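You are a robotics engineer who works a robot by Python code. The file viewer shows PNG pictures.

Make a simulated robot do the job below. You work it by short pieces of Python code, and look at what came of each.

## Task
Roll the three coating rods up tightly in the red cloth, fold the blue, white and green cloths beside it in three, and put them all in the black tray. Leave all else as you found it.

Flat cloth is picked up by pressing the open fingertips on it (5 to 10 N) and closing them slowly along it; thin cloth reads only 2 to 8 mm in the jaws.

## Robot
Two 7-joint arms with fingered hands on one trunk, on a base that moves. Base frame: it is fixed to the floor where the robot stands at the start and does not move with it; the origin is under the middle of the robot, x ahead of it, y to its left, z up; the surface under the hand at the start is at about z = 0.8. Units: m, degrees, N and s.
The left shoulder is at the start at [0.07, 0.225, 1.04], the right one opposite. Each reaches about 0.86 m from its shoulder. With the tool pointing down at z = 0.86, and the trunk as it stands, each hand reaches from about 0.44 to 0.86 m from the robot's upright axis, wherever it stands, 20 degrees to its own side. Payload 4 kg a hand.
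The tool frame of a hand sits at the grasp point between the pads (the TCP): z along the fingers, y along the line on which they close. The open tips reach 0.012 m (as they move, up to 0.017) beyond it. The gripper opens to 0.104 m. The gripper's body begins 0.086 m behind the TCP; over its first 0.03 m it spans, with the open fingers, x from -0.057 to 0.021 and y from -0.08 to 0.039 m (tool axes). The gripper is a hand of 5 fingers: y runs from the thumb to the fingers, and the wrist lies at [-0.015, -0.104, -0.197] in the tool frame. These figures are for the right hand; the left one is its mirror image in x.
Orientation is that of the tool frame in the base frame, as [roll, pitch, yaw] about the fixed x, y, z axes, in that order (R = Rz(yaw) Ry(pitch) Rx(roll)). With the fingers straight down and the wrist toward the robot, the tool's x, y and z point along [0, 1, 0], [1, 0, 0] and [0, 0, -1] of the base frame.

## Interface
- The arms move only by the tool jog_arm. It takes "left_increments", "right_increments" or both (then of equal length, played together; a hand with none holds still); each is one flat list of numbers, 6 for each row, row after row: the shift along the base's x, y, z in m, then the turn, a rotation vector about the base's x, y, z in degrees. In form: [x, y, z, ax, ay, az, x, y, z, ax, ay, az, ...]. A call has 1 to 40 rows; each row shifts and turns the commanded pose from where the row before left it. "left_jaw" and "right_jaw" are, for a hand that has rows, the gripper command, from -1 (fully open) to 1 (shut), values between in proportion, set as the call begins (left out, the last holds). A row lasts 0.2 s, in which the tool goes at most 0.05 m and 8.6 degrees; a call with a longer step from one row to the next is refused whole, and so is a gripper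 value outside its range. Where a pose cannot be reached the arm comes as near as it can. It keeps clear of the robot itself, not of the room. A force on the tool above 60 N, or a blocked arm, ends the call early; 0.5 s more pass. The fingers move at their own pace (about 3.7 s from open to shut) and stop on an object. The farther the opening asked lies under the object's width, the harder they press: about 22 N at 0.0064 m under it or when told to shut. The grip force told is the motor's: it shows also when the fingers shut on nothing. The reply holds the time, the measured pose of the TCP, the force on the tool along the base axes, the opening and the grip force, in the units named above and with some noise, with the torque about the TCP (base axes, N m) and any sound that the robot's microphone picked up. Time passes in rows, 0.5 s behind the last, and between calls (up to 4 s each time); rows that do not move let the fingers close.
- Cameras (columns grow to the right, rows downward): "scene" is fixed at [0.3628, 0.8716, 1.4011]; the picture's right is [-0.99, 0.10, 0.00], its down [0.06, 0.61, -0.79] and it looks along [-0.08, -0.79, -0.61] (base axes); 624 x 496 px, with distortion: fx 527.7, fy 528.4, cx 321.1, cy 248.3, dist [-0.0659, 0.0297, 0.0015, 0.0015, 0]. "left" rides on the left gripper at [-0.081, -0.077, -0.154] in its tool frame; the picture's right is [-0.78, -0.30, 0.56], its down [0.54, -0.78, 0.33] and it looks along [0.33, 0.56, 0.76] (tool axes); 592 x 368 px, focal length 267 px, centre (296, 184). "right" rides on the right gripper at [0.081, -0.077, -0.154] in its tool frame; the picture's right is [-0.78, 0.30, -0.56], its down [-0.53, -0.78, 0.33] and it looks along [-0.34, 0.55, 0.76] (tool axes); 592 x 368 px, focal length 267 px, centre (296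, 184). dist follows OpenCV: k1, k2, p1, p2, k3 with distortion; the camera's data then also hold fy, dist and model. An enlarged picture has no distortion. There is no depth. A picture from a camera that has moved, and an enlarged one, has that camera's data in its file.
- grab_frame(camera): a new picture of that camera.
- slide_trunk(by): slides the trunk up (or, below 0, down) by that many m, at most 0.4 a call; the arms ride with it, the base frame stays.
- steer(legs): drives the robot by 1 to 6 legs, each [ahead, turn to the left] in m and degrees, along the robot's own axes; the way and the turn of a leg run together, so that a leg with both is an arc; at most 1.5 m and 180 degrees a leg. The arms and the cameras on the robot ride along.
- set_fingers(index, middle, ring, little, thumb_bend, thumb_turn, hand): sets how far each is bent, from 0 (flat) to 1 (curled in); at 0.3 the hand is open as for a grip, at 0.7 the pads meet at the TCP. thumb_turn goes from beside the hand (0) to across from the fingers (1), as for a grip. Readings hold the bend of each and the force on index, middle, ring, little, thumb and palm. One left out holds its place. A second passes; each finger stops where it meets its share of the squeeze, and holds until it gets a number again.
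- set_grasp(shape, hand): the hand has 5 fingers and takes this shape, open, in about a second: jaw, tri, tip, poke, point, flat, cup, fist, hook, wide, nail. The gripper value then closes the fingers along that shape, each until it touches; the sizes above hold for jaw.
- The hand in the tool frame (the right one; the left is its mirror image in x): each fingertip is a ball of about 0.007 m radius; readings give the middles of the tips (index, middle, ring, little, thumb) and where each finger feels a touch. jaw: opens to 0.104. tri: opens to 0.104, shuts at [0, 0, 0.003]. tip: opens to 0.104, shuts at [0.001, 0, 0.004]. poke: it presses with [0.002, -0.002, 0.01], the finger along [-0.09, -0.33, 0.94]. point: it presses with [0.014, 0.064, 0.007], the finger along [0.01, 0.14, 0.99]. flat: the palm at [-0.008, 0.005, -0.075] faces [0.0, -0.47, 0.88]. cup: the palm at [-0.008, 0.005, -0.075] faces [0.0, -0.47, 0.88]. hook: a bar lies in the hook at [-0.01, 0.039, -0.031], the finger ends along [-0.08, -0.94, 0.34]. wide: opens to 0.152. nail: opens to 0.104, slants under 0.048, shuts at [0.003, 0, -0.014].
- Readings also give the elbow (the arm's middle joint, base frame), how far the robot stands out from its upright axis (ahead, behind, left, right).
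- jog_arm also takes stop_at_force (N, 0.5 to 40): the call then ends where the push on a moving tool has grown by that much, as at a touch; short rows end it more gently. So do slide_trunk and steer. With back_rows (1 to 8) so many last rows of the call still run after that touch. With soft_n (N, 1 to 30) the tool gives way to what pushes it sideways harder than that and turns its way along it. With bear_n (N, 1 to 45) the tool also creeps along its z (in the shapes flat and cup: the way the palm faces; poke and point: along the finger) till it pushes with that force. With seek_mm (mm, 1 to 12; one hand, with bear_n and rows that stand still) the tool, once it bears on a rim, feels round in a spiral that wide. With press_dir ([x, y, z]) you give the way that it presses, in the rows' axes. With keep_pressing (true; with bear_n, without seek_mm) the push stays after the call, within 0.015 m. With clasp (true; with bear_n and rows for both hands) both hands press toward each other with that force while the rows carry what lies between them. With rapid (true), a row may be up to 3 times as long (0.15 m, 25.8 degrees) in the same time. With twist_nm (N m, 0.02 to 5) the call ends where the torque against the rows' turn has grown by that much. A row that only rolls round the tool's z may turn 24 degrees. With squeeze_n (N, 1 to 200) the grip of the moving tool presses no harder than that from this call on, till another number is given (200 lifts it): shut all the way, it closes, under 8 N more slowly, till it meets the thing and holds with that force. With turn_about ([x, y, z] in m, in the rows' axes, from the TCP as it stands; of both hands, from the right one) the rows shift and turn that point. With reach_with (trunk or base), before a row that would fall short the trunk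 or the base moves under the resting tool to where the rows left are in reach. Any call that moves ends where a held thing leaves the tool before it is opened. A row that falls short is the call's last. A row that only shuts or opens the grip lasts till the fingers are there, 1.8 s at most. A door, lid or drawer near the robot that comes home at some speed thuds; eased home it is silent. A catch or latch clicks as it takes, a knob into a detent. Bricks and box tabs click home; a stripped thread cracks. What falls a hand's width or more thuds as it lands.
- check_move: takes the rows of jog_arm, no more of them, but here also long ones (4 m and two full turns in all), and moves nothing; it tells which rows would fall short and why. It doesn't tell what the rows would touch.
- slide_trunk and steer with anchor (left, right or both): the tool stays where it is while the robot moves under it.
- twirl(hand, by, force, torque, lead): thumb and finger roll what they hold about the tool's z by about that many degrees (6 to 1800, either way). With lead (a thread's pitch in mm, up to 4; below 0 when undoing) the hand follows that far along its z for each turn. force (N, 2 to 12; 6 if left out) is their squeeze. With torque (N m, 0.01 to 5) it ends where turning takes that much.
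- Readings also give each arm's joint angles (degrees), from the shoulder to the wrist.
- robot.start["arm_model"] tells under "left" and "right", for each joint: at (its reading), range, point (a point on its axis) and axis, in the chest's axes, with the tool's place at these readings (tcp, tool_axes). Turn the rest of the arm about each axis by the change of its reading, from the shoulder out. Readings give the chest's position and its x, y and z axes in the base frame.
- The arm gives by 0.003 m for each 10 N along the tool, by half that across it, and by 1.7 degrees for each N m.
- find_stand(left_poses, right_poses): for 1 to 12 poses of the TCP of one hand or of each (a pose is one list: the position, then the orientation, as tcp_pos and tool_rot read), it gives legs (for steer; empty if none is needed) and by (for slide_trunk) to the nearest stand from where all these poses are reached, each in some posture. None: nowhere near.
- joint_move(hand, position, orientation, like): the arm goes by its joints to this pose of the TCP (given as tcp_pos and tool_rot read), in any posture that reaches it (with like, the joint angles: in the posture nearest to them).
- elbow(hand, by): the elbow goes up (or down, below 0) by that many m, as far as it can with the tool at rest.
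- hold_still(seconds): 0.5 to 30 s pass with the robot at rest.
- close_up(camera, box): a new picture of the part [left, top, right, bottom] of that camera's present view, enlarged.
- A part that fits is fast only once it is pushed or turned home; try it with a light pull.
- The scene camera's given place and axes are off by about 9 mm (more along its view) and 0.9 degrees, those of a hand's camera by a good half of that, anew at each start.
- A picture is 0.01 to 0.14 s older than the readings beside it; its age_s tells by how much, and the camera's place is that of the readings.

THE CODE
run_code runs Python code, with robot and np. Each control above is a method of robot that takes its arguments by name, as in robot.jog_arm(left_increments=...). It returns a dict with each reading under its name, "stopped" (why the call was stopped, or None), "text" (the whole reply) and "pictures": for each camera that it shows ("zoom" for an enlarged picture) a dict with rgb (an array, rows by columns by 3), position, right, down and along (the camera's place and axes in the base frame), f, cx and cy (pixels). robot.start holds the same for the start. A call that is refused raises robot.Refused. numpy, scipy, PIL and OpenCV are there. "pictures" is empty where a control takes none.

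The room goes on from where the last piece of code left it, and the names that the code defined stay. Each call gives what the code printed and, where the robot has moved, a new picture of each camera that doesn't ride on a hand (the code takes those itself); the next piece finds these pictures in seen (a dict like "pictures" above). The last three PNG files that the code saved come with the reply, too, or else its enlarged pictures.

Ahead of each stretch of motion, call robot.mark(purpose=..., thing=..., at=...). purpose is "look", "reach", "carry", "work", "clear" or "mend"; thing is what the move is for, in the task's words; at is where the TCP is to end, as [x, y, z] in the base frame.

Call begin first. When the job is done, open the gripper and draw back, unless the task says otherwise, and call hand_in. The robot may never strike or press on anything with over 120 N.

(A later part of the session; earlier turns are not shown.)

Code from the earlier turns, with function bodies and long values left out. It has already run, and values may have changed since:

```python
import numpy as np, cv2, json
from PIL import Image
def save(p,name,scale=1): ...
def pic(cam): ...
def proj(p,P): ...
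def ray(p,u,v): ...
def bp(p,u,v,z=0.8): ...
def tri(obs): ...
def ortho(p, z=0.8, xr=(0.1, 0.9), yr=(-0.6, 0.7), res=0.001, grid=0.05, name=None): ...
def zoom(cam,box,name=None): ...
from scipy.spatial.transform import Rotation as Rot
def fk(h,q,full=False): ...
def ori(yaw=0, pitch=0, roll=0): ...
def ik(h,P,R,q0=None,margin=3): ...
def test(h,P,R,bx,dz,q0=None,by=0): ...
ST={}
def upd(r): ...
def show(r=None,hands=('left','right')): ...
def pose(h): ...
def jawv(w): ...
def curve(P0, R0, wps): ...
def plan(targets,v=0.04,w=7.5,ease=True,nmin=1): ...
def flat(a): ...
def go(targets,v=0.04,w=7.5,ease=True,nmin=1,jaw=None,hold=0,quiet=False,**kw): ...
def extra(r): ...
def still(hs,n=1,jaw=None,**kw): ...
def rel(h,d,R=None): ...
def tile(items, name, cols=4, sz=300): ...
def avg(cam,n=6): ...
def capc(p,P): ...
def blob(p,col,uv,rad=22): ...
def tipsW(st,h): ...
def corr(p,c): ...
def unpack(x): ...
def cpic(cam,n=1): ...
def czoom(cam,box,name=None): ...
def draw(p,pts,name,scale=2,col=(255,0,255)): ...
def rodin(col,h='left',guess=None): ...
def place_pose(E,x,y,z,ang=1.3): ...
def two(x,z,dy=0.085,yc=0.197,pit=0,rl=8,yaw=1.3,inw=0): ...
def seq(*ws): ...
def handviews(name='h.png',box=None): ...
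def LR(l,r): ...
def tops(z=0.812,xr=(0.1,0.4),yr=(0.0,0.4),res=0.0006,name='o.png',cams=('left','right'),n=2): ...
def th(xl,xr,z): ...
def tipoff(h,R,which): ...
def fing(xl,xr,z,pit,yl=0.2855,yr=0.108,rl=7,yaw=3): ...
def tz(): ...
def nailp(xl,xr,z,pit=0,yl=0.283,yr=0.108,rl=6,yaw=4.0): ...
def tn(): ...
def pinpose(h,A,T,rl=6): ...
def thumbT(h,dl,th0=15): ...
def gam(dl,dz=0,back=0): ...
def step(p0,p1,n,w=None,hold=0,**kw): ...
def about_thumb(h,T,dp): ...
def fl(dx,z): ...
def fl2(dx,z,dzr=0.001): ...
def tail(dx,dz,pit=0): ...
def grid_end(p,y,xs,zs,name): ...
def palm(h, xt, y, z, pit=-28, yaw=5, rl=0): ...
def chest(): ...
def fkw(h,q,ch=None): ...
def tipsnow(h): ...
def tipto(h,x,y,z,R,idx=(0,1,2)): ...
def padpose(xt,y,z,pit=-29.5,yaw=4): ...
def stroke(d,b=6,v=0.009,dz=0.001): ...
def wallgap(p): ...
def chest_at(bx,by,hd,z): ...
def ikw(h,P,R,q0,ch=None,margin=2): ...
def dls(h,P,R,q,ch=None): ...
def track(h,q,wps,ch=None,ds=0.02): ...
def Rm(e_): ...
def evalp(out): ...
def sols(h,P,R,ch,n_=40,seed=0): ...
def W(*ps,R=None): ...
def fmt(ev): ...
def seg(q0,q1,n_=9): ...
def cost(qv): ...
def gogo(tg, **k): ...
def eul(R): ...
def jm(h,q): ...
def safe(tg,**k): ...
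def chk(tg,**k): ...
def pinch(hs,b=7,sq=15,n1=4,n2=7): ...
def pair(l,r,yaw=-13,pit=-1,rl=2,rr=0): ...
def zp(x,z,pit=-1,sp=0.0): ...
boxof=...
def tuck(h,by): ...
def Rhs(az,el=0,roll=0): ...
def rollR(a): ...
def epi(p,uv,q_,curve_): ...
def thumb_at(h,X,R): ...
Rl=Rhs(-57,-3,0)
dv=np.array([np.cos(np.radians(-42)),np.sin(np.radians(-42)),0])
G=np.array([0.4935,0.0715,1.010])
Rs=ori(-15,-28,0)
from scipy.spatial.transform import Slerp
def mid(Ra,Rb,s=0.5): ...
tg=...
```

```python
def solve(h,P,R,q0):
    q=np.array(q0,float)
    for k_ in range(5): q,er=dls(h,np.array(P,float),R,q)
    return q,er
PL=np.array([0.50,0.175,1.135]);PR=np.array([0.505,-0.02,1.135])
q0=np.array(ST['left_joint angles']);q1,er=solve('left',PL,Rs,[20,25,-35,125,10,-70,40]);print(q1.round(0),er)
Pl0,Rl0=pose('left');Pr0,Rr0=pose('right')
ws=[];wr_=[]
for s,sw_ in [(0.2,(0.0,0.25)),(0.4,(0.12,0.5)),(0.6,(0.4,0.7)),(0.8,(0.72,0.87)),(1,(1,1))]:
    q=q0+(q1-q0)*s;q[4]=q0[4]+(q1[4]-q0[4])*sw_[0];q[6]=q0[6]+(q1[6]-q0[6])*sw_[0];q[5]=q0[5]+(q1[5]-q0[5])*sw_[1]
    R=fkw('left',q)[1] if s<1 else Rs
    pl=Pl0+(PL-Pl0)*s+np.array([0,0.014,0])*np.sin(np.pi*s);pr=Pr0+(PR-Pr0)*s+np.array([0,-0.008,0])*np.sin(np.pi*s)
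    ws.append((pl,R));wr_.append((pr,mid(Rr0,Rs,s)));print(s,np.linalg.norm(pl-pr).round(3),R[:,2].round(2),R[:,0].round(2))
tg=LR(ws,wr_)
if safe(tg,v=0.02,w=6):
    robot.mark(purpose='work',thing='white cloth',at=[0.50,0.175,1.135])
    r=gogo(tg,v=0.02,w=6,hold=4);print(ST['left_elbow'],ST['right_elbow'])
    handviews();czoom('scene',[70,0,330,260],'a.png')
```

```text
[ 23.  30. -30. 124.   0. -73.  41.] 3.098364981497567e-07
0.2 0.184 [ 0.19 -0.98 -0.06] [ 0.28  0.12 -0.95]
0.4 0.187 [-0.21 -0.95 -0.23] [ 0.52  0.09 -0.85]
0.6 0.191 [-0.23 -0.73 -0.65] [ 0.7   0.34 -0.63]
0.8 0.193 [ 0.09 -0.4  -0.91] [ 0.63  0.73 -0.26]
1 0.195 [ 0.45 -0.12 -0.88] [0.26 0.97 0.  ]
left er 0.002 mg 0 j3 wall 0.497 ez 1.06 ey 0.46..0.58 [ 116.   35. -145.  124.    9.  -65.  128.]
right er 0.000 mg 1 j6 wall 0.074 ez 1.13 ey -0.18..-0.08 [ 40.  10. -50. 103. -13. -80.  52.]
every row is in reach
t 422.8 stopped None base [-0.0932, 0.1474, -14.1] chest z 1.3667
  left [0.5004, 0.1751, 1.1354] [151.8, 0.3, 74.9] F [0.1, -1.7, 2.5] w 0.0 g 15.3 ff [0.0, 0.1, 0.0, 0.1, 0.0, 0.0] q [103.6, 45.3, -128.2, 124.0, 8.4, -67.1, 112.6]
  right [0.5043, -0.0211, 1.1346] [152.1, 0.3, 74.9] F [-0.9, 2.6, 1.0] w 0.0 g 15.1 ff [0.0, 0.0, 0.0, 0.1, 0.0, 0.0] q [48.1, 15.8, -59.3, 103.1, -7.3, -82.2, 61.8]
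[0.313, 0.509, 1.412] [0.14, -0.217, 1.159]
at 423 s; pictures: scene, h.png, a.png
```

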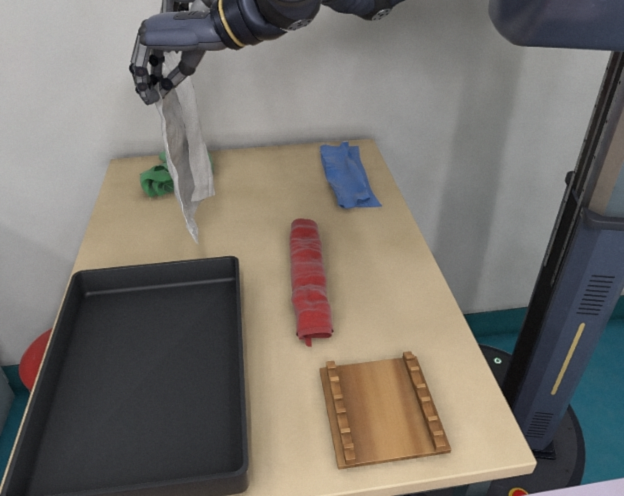

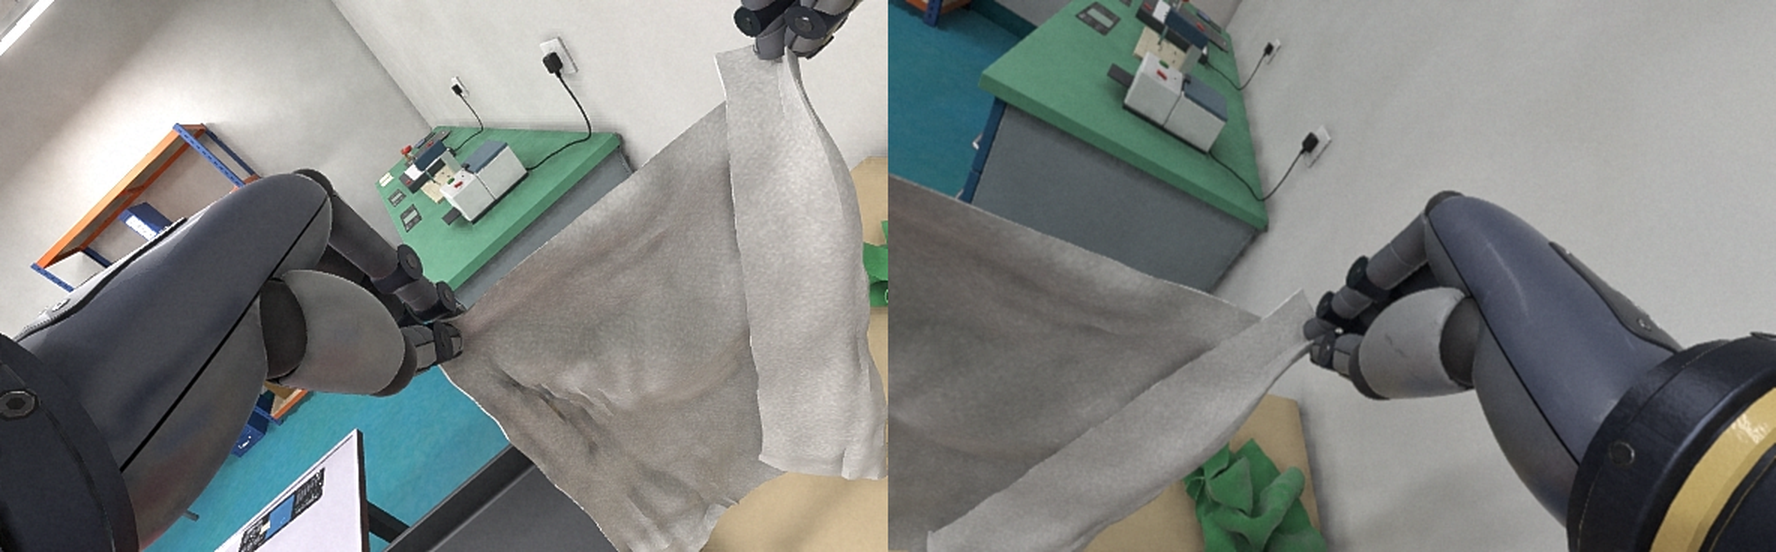

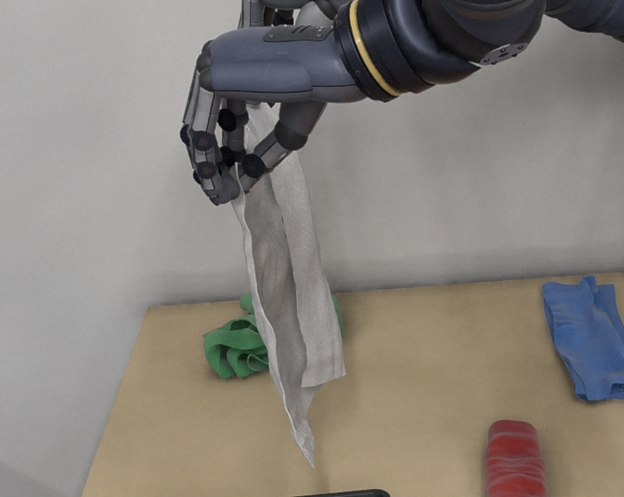

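```python
S=czoom('scene',[70,0,330,260],None);L=cpic('left',2);Rr=cpic('right',2)
for nm,a_,b_ in [('C1',(762/1.5,460/1.5),(303,386)),('foldbot',(880/1.5,478/1.5),(346,375))]:
    X,er=tri([(L,*a_),(S,*b_)]);print(nm,X.round(4),np.round(er[0],4))
print('B',tri([(L,715/1.5,53/1.5),(Rr,(1303-888)/1.5,289/1.5)]))
o=S['position'];d=bp(S,314,467,0.5)-o
for y in (0.12,0.15,0.18): print(o+d*(y-o[1])/d[1])
tuck('right',-0.05);tuck('left',-0.25)
```

```text
C1 [0.4955 0.0857 0.9038] 0.0002
foldbot [0.4605 0.0459 0.8881] 0.0
B (array([ 0.53276654, -0.01056513,  1.1356908 ]), [0.0004684125630256149, 0.00046841256302560495])
[0.49318663 0.12       0.83637122]
[0.48786234 0.15       0.85888897]
[0.48253805 0.18       0.88140673]
right elbow [0.115, -0.165, 1.113] [37.2, 7.4, -45.4, 103.0, -15.6, -79.4, 47.5]
left elbow [0.227, 0.516, 1.163] [34.1, 41.9, -45.2, 123.9, 2.8, -72.6, 57.3]
at 427 s; pictures: scene, 862_zoom.png
```

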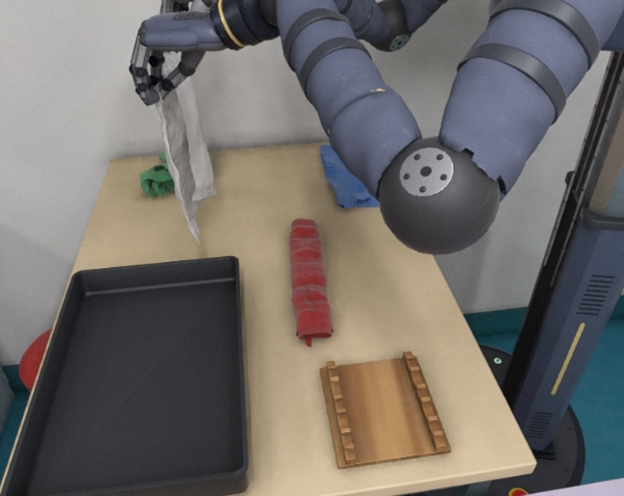

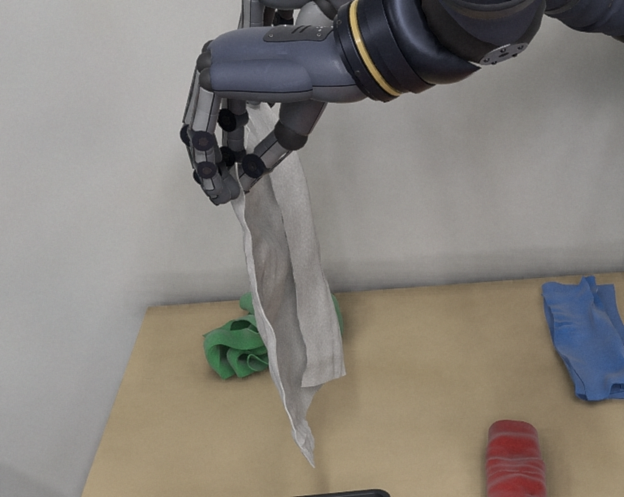

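```python
def lay(x,z,pit,yl=0.125,sp=0.196,yaw=-18): return LR((np.array([x-0.003,yl,z]),ori(yaw,pit,0)),(np.array([x+0.003,yl-sp,z]),ori(yaw,pit,0)))
ws=[lay(0.37,1.11,-28),lay(0.335,1.085,-28),lay(0.385,1.05,-28),lay(0.50,0.945,-28),lay(0.585,0.865,-26),lay(0.615,0.832,-22)]
for dz in (0,-0.05,-0.08):
    C,A=chest();ch=(C+[0,0,dz],A)
    for h in ('left','right'):
        o=track(h,ST[h+'_joint angles'],[w[h] for w in ws],ch);Q=np.array([x[0] for x in o]);print(dz,h,fmt(evalp(o)),'q4',Q[:,3].min().round(0),Q[:,3].max().round(0),'q6',Q[:,5].min().round(0))
```

```text
0 left er 0.000 mg 4 j4 wall 0.447 ez 1.10 ey 0.37..0.51 q4 48.0 140.0 q6 -88.0
0 right er 1.441 mg 0 j1 wall 0.031 ez 1.07 ey -0.23..0.12 q4 2.0 133.0 q6 -115.0
-0.05 left er 0.011 mg 0 j4 wall 0.447 ez 1.06 ey 0.40..0.51 q4 62.0 144.0 q6 -98.0
-0.05 right er 0.000 mg 6 j4 wall 0.036 ez 1.03 ey -0.23..-0.09 q4 23.0 138.0 q6 -95.0
-0.08 left er 0.030 mg 0 j4 wall 0.447 ez 1.04 ey 0.42..0.51 q4 68.0 144.0 q6 -104.0
-0.08 right er 0.000 mg 4 j4 wall 0.040 ez 1.00 ey -0.22..-0.11 q4 37.0 140.0 q6 -100.0
at 427 s; pictures: none, as the robot has not moved
```

```python
ws=[lay(0.38,1.10,-22),lay(0.34,1.083,-18),lay(0.39,1.047,-22),lay(0.50,0.945,-30),lay(0.585,0.865,-35),lay(0.615,0.832,-36)]
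C,A=chest();ch=(C+[0,0,-0.035],A);ok=True
for h in ('left','right'):
    o=track(h,ST[h+'_joint angles'],[w[h] for w in ws],ch);Q=np.array([x[0] for x in o]);ev=evalp(o);print(h,fmt(ev),'q4',Q[:,3].min().round(0),Q[:,3].max().round(0),'q6',Q[:,5].min().round(0));ok&=ev['er']<0.002
if ok:
    robot.mark(purpose='work',thing='white cloth',at=[0.612,0.125,0.832])
    r=upd(robot.slide_trunk(by=-0.035));show()
    tg=seq(*ws[:2])
    if safe(tg,v=0.025):
        r=gogo(tg,v=0.022,hold=3);print(ST['right_elbow'])
        handviews();czoom('scene',[170,0,430,260],'a.png')
```

```text
left er 0.000 mg 2 j4 wall 0.453 ez 1.06 ey 0.38..0.51 q4 55.0 142.0 q6 -102.0
right er 1.420 mg 0 j1 wall 0.045 ez 1.04 ey -0.22..0.03 q4 2.0 134.0 q6 -115.0
at 427 s; pictures: none, as the robot has not moved
```

```python
for dz,yaw,pe,xe in [(-0.035,-18,-25,0.61),(-0.05,-18,-25,0.61),(-0.05,-14,-30,0.61),(-0.035,-10,-30,0.61),(-0.06,-15,-25,0.61)]:
    ws=[lay(0.38,1.085,-18,yaw=yaw),lay(0.345,1.078,-14,yaw=yaw),lay(0.39,1.045,-18,yaw=yaw),lay(0.50,0.945,-25,yaw=yaw),lay(xe-0.03,0.865,pe,yaw=yaw),lay(xe,0.834,pe,yaw=yaw)]
    ch=(C+[0,0,dz],A)
    for h in ('left','right'):
        o=track(h,ST[h+'_joint angles'],[w[h] for w in ws],ch);Q=np.array([x[0] for x in o]);ev=evalp(o);print(dz,yaw,pe,h,fmt(ev),'q4',Q[:,3].min().round(0),Q[:,3].max().round(0),'q6',Q[:,5].min().round(0),Q[-1].round(0))
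```

```text
-0.035 -18 -25 left er 0.000 mg 4 j4 wall 0.449 ez 1.08 ey 0.40..0.51 q4 60.0 140.0 q6 -103.0 [ 34.  19. -55.  60. -22. -28.  74.]
-0.035 -18 -25 right er 0.000 mg 13 j4 wall 0.050 ez 1.04 ey -0.21..-0.08 q4 20.0 131.0 q6 -101.0 [ 47. -10. -47.  20. -48. -27.  93.]
-0.05 -18 -25 left er 0.000 mg 3 j4 wall 0.449 ez 1.06 ey 0.40..0.51 q4 64.0 141.0 q6 -105.0 [ 35.  21. -55.  64. -19. -30.  71.]
-0.05 -18 -25 right er 0.000 mg 11 j6 wall 0.052 ez 1.03 ey -0.21..-0.09 q4 30.0 132.0 q6 -104.0 [ 44.  -7. -45.  30. -41. -31.  83.]
-0.05 -14 -30 left er 0.000 mg 4 j4 wall 0.440 ez 1.06 ey 0.40..0.51 q4 63.0 140.0 q6 -109.0 [ 33.  19. -55.  63. -34. -33.  85.]
-0.05 -14 -30 right er 0.000 mg 11 j4 wall 0.040 ez 1.03 ey -0.22..-0.10 q4 32.0 133.0 q6 -101.0 [ 41.  -5. -42.  32. -55. -26.  90.]
-0.035 -10 -30 left er 0.000 mg 5 j6 wall 0.429 ez 1.07 ey 0.38..0.51 q4 59.0 138.0 q6 -110.0 [ 34.  17. -58.  59. -38. -37.  92.]
-0.035 -10 -30 right er 0.000 mg 12 j4 wall 0.026 ez 1.05 ey -0.24..-0.09 q4 26.0 132.0 q6 -95.0 [ 42.  -7. -37.  26. -70. -18.  99.]
-0.06 -15 -25 left er 0.000 mg 3 j4 wall 0.441 ez 1.06 ey 0.40..0.51 q4 66.0 141.0 q6 -110.0 [ 35.  21. -56.  66. -19. -35.  73.]
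-0.06 -15 -25 right er 0.000 mg 11 j4 wall 0.045 ez 1.02 ey -0.22..-0.11 q4 36.0 133.0 q6 -104.0 [ 42.  -4. -43.  36. -36. -30.  74.]
at 427 s; pictures: none, as the robot has not moved
```

```python
S=cpic('scene',3);Image.fromarray(S['rgb']).resize((1248,992),Image.LANCZOS).save('s.png')
handviews('h.png')
show()
```

```text
t 426.4 stopped None base [-0.0932, 0.1474, -14.1] chest z 1.3665
  left [0.5007, 0.1751, 1.1354] [151.9, 0.3, 75.0] F [0.7, -0.3, 0.9] w 0.0 g 14.4 ff [0.0, 0.0, 0.0, 0.0, 0.0, 0.0] q [34.1, 41.9, -45.2, 123.9, 2.8, -72.6, 57.3]
  right [0.5044, -0.0206, 1.1354] [152.1, 0.3, 74.9] F [0.0, 1.4, 0.7] w 0.0 g 15.2 ff [0.0, 0.0, 0.0, 0.0, 0.1, 0.1] q [37.2, 7.3, -45.3, 103.1, -15.7, -79.4, 47.3]
at 427 s; pictures: s.png, h.png
```

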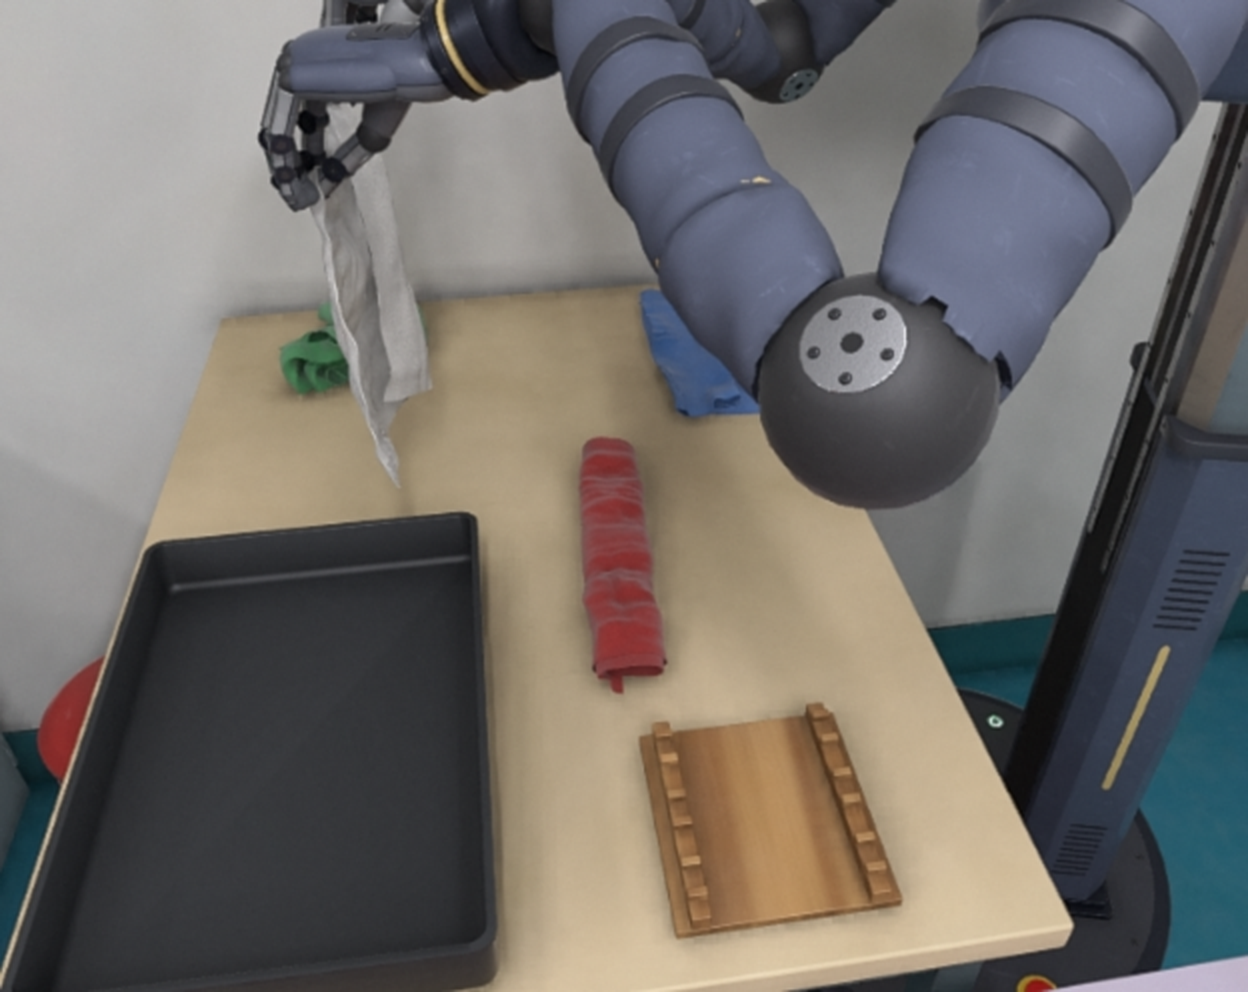

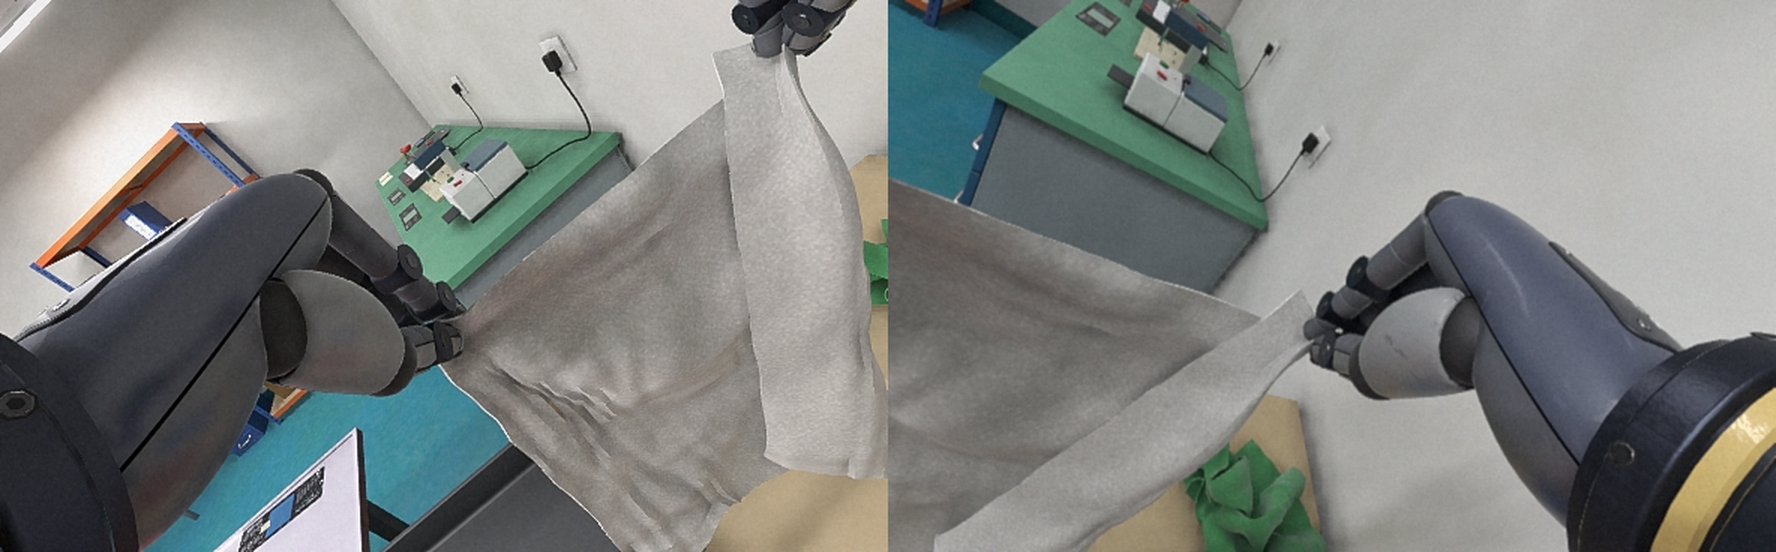

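```python
robot.mark(purpose='carry',thing='white cloth',at=[0.607,0.125,0.834])
r=upd(robot.slide_trunk(by=-0.05));show();extra(r)
ws=[lay(0.385,1.085,-18),lay(0.355,1.076,-14),lay(0.39,1.045,-18),lay(0.50,0.945,-25)]
tg=seq(*ws)
if safe(seq(*(ws+[lay(0.58,0.865,-25),lay(0.61,0.834,-25)])),v=0.025):
    gogo(tg,v=0.022)
    handviews('h.png')
```

```text
t 427.8 stopped None base [-0.0932, 0.1474, -14.1] chest z 1.3168
  left [0.5007, 0.1751, 1.0861] [151.8, 0.3, 75.0] F [0.9, -1.2, 0.8] w 0.0 g 15.1 ff [0.1, 0.0, 0.1, 0.1, 0.0, 0.0] q [33.6, 41.6, -44.7, 123.9, 2.6, -72.6, 56.9]
  right [0.5044, -0.0208, 1.0857] [152.1, 0.2, 74.9] F [0.0, 1.4, 0.8] w 0.0 g 14.9 ff [0.0, 0.0, 0.0, 0.0, 0.1, 0.0] q [37.1, 7.3, -45.3, 103.1, -15.7, -79.4, 47.4]
left er 0.000 mg 5 j4 wall 0.449 ez 1.06 ey 0.40..0.51 [ 34.  21. -55.  64. -19. -30.  71.]
right er 0.000 mg 12 j6 wall 0.052 ez 1.03 ey -0.21..-0.09 [ 44.  -7. -45.  30. -41. -31.  83.]
every row is in reach
t 432.2 stopped None base [-0.0932, 0.1474, -14.1] chest z 1.3167
  left [0.4963, 0.1248, 0.9442] [155.1, -0.2, 71.9] F [-0.1, 0.0, 1.4] w 0.0 g 15.3 ff [0.1, 0.1, 0.0, 0.0, 0.0, 0.0] q [27.4, 33.0, -54.7, 106.1, -11.6, -58.4, 63.8]
  right [0.503, -0.0701, 0.9448] [154.8, -0.3, 72.2] F [-0.6, 1.3, 1.2] w 0.0 g 14.6 ff [0.0, 0.0, 0.0, 0.0, 0.0, 0.1] q [27.8, 13.0, -46.0, 91.0, -20.9, -61.9, 58.2]
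at 432 s; pictures: scene, h.png
```

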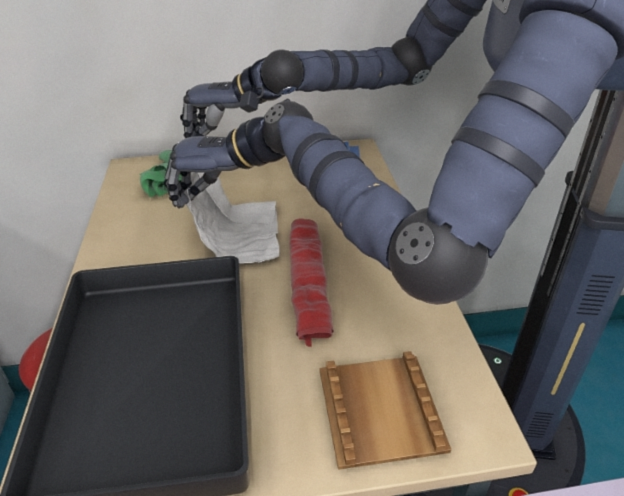

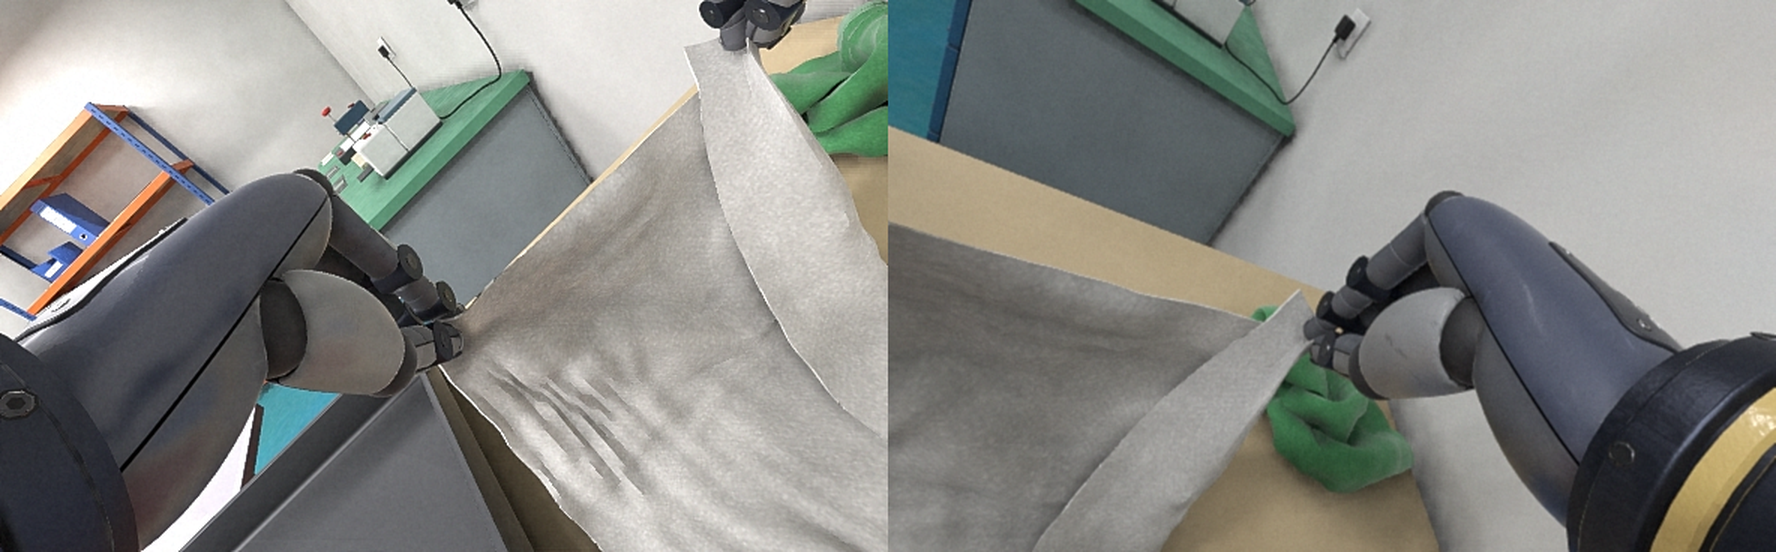

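```python
S=cpic('scene',2)
Z=czoom('scene',boxof(S,[0.46,0.03,0.83],85),'z.png')
ortho(Z,0.803,(0.25,0.70),(-0.25,0.25),0.0006,name='o.png');
```

```text
at 432 s; pictures: z.png, o.png
```

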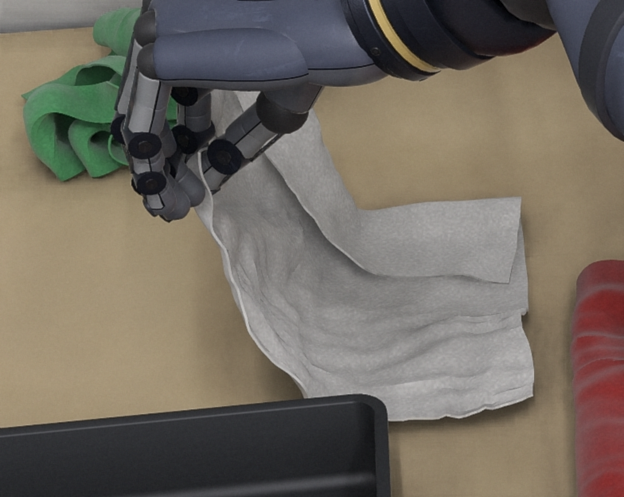

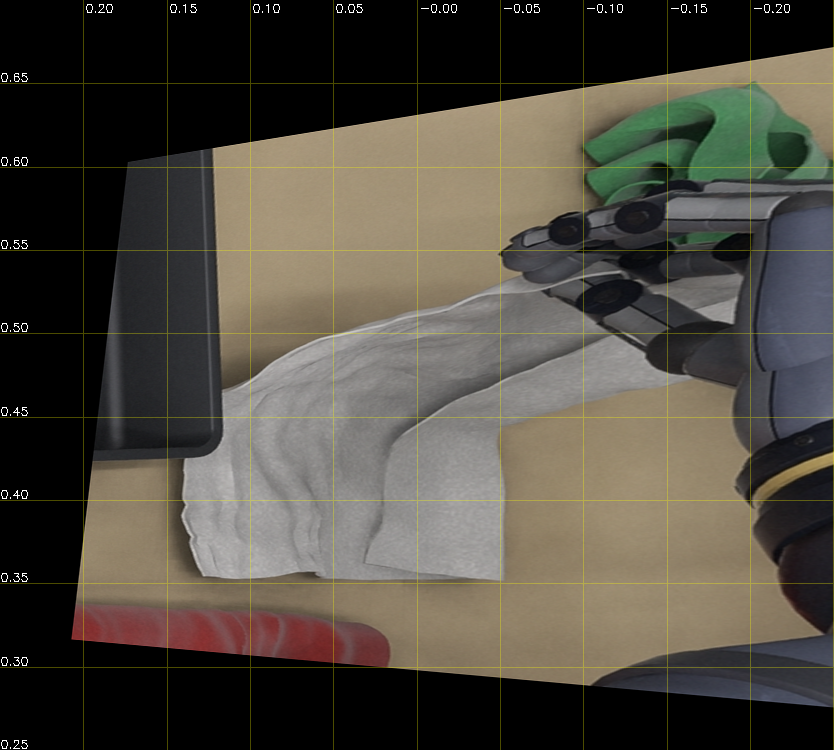

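```python
ws=[lay(0.575,0.868,-25),lay(0.606,0.832,-25)]
tg=seq(*ws)
if safe(tg,v=0.022):
    gogo(tg,v=0.022)
    handviews('h.png')
    S=cpic('scene',2)
    Z=czoom('scene',boxof(S,[0.49,0.0,0.83],85),'z.png')
```

```text
left er 0.000 mg 42 j4 wall 0.450 ez 1.06 ey 0.40..0.47 [ 33.  21. -54.  65. -20. -30.  70.]
right er 0.000 mg 17 j2 wall 0.080 ez 1.04 ey -0.18..-0.10 [ 44.  -6. -47.  32. -40. -32.  83.]
every row is in reach
t 434.5 stopped None base [-0.0932, 0.1474, -14.1] chest z 1.3168
  left [0.6033, 0.1249, 0.8322] [155.2, 0.2, 72.0] F [-0.9, -1.3, 1.6] w 0.0 g 15.5 ff [0.1, 0.1, 0.1, 0.0, 0.1, 0.0] q [33.5, 20.5, -53.8, 64.6, -19.0, -30.4, 69.9]
  right [0.6094, -0.0708, 0.832] [155.0, 0.3, 71.7] F [-1.6, 0.4, 1.2] w 0.0 g 14.8 ff [0.0, 0.1, 0.1, 0.1, 0.0, 0.0] q [45.0, -5.0, -52.6, 30.9, -36.6, -32.9, 85.6]
at 434 s; pictures: scene, h.png, z.png
```

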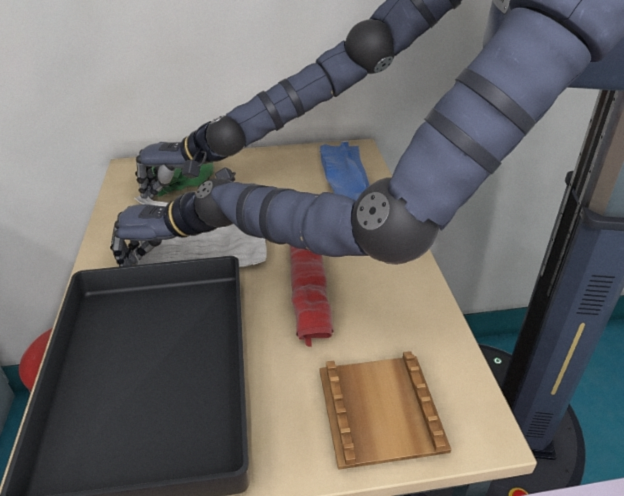

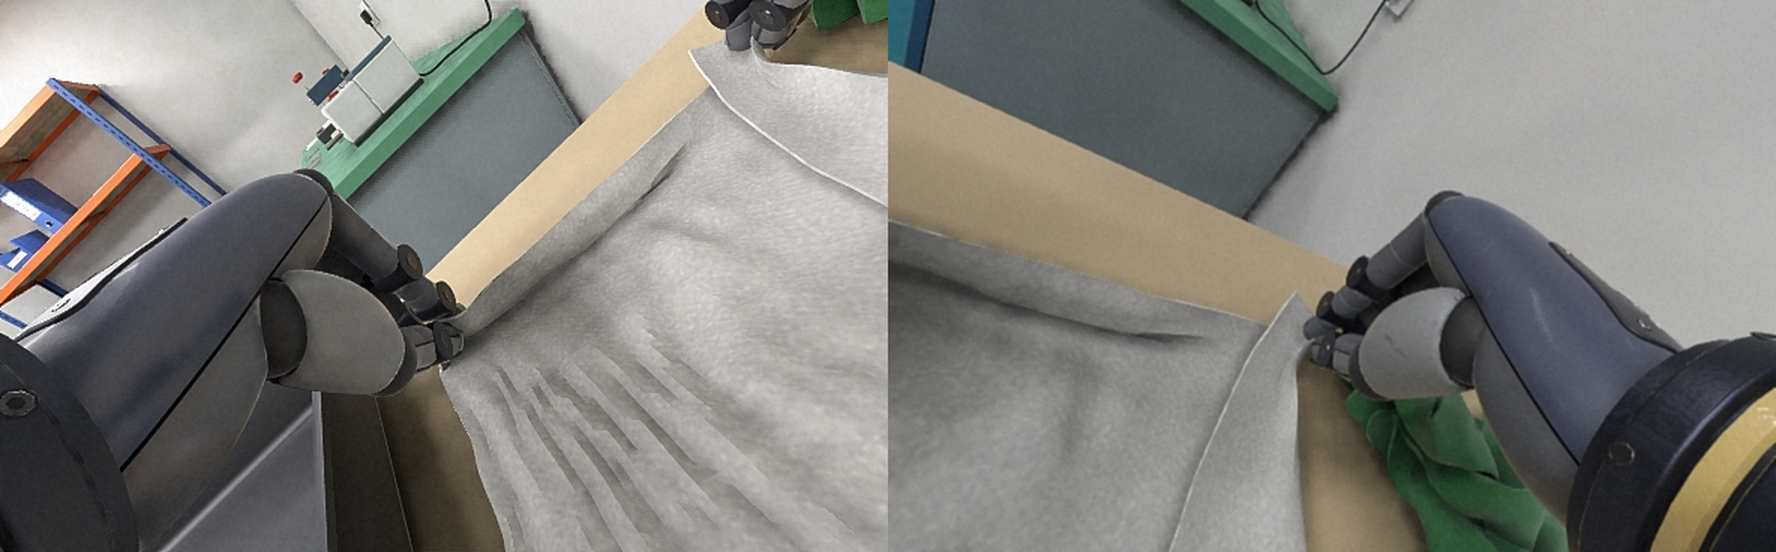

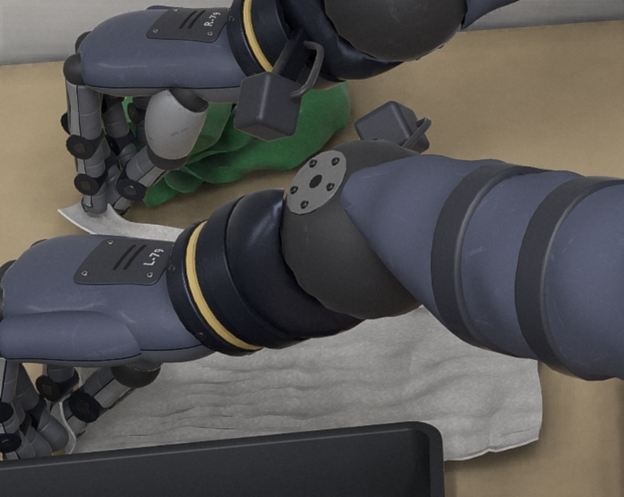

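```python
robot.mark(purpose='clear',thing='white cloth',at=[0.56,0.11,0.92])
w1=lay(0.616,0.831,-25);w2=lay(0.622,0.87,-22)
w3=pair((0.565,0.115,0.925),(0.53,-0.085,0.925),yaw=-15,pit=-12)
if safe(seq(w1,w2,w3),v=0.02):
    j=jawv(0.04)
    gogo(seq(w1),v=0.003,jaw={'left':j,'right':j},hold=2)
    gogo(seq(w2,w3),v=0.025)
    L,Rr=handviews('h.png')
    S=cpic('scene',2)
    Z=czoom('scene',boxof(S,[0.49,0.0,0.83],85),'z.png')
```

```text
left er 0.000 mg 43 j2 wall 0.428 ez 1.06 ey 0.40..0.43 [ 43.  28. -59.  86.  11. -57.  57.]
right er 0.000 mg 15 j2 wall 0.067 ez 1.07 ey -0.19..-0.09 [ 37.  12. -45.  79.  -1. -63.  47.]
every row is in reach
t 436.0 stopped None base [-0.0932, 0.1474, -14.1] chest z 1.3169
  left [0.6125, 0.1257, 0.8307] [154.7, 0.0, 72.1] F [0.0, -0.4, 1.1] w 0.0392 g 0.1 ff [0.0, 0.0, 0.0, 0.0, 0.1, 0.1] q [34.3, 19.5, -53.3, 61.8, -20.2, -28.6, 70.5]
  right [0.6192, -0.072, 0.8308] [155.2, -0.2, 72.2] F [-1.3, -0.3, 2.0] w 0.0382 g 0.0 ff [0.1, 0.1, 0.0, 0.1, 0.0, 0.1] q [49.8, -6.6, -63.8, 22.7, -31.3, -30.0, 93.7]
t 438.1 stopped None base [-0.0932, 0.1474, -14.1] chest z 1.3171
  left [0.5652, 0.115, 0.9251] [168.3, 2.1, 75.1] F [1.3, -1.0, 1.0] w 0.0392 g 0.1 ff [0.0, 0.1, 0.0, 0.1, 0.0, 0.0] q [43.1, 28.0, -59.1, 86.1, 11.8, -57.6, 57.5]
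  right [0.5293, -0.0856, 0.9253] [168.0, 0.2, 74.9] F [1.5, 0.6, -0.1] w 0.0382 g 0.0 ff [0.0, 0.1, 0.0, 0.1, 0.1, 0.1] q [48.1, 19.6, -64.9, 79.2, 7.8, -62.0, 63.1]
at 438 s; pictures: scene, h.png, z.png
```

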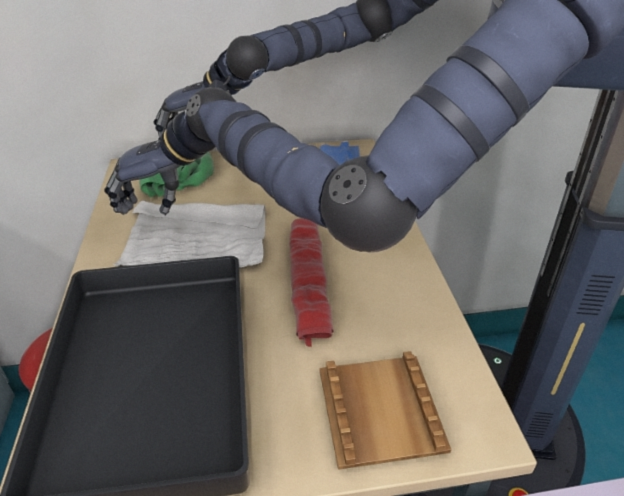

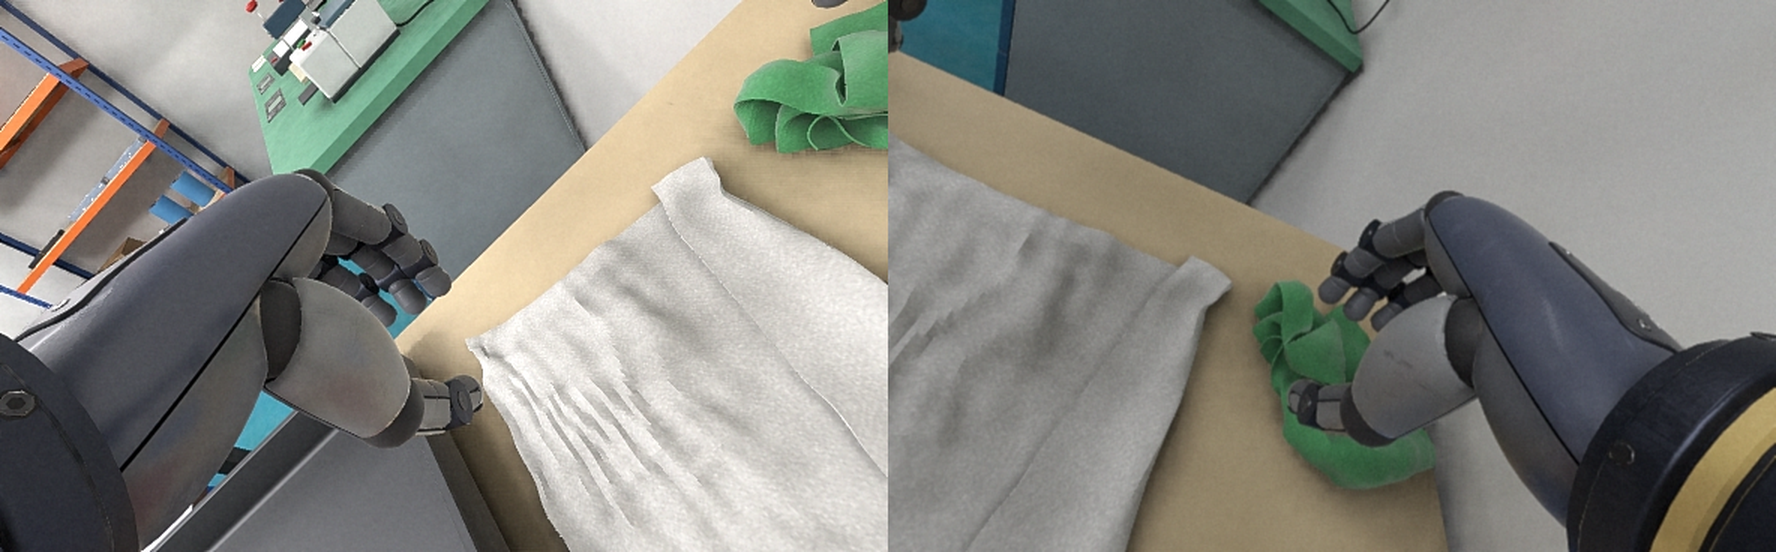

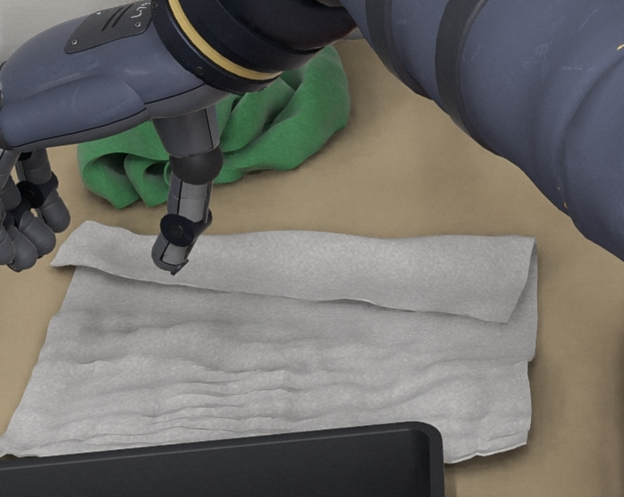

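```python
a=ortho(Z,0.805,(0.30,0.72),(-0.25,0.22),0.0007)
b=ortho(L,0.805,(0.30,0.72),(-0.25,0.22),0.0007)
c=ortho(Rr,0.805,(0.30,0.72),(-0.25,0.22),0.0007)
Image.fromarray(np.hstack([a,b,c])).save('o.png')
```

```text
at 438 s; pictures: none, as the robot has not moved
```

View o.png

```text
The path o.png is not an absolute path, it should start with `/`. Maybe you meant /o.png?
```

```python
import os;print(os.getcwd())
Image.fromarray(np.hstack([a,b])).save('o1.png');Image.fromarray(c).save('o2.png')
```

```text
/workdir/runs/start0
at 438 s; pictures: o1.png, o2.png
```

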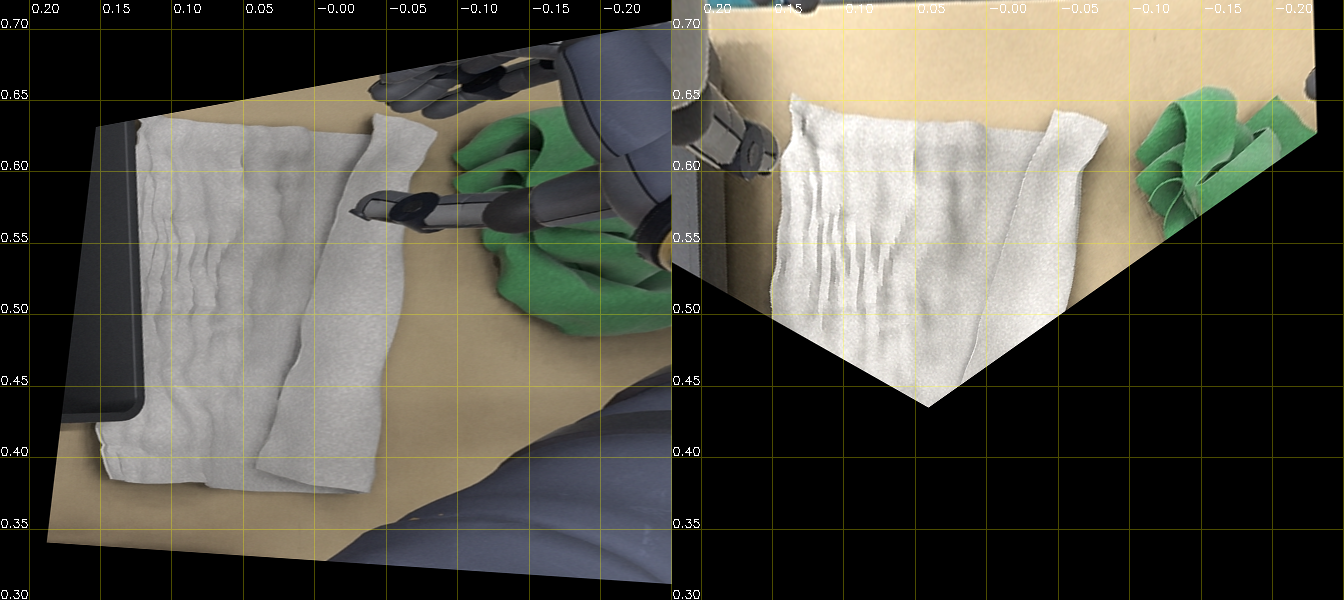

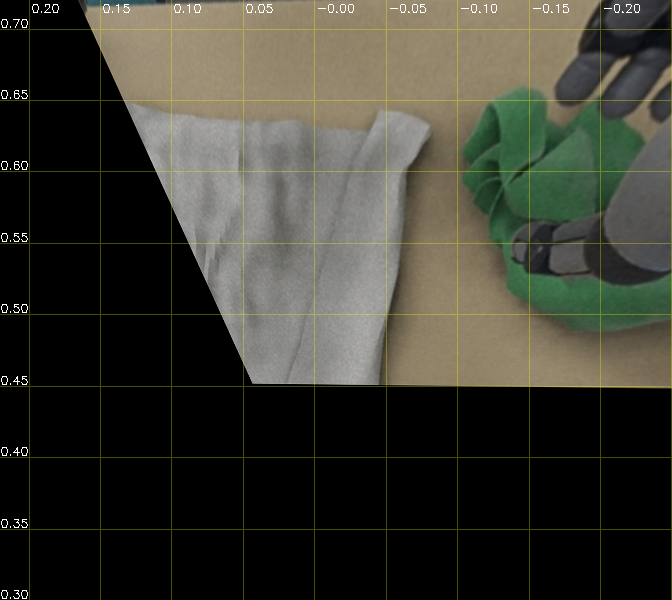

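```python
robot.mark(purpose='work',thing='white cloth (turn its margin out)',at=[0.432,-0.125,0.815])
Ra=ori(-19,-1,0)
w1=LR((np.array([0.555,0.19,0.93]),ori(-13,-8,0)),(np.array([0.46,-0.005,0.86]),Ra))
w2=LR((np.array([0.55,0.21,0.93]),ori(-13,-5,0)),(np.array([0.45,0.003,0.8175]),Ra))
w3=LR(w2['left'],(np.array([0.432,-0.125,0.8165]),Ra))
if safe(seq(w1,w2,w3),v=0.025):
    j=jawv(0.06)
    gogo(seq(w1,w2),v=0.022,jaw={'left':j,'right':j})
    print(tipsW(ST,'right').round(3))
    L,Rr=handviews('h.png')
    Z=czoom('scene',boxof(S,[0.47,0.0,0.82],70),'z.png')
```

```text
left er 0.000 mg 50 j4 wall 0.444 ez 1.11 ey 0.45..0.50 [ 42.  41. -57.  94.  23. -61.  53.]
right er 0.000 mg 33 j2 wall -0.006 ez 1.07 ey -0.27..-0.18 [ 37.  28. -66.  82.  11. -60.  67.]
every row is in reach
at 438 s; pictures: scene
```

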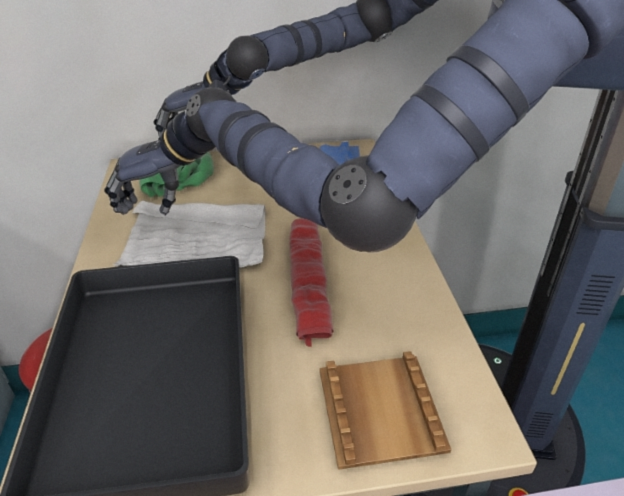

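```python
print(ST['right_elbow'],ST['left_elbow'])
tuck('right',-0.06)
if safe(seq(w1,w2,w3),v=0.025):
    j=jawv(0.06)
    gogo(seq(w1,w2),v=0.022,jaw={'left':j,'right':j})
    print(tipsW(ST,'right').round(3),ST['right_elbow'])
    L,Rr=handviews('h.png')
    Z=czoom('scene',boxof(S,[0.47,0.0,0.82],70),'z.png')
```

```text
[0.13, -0.236, 1.112] [0.266, 0.434, 1.106]
right elbow [0.099, -0.166, 1.051] [33.5, 7.9, -37.6, 79.1, -4.5, -62.7, 40.9]
left er 0.000 mg 50 j4 wall 0.444 ez 1.11 ey 0.45..0.50 [ 42.  41. -57.  94.  24. -61.  53.]
right er 0.000 mg 23 j2 wall 0.068 ez 1.02 ey -0.19..-0.11 [ 21.  15. -36.  82.  -0. -62.  43.]
every row is in reach
t 441.6 stopped None base [-0.0932, 0.1474, -14.1] chest z 1.3166
  left [0.5506, 0.2092, 0.9303] [175.0, -0.2, 77.0] F [-0.1, 0.5, 0.0] w 0.0603 g 0.0 ff [0.0, 0.0, 0.1, 0.1, 0.0, 0.1] q [42.3, 40.7, -57.5, 94.2, 23.4, -61.2, 52.7]
  right [0.45, 0.0022, 0.8172] [178.7, 0.2, 71.1] F [-0.2, -1.2, 2.1] w 0.0619 g 0.0 ff [0.0, 0.0, 0.1, 0.0, 0.1, 0.1] q [25.1, 1.9, -45.7, 74.6, -11.1, -66.8, 53.8]
[[ 0.487 -0.004  0.814]
 [ 0.481 -0.02   0.814]
 [ 0.476 -0.036  0.819]
 [ 0.473 -0.05   0.83 ]
 [ 0.413  0.015  0.813]] [0.067, -0.121, 1.024]
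at 442 s; pictures: scene, h.png, z.png
```

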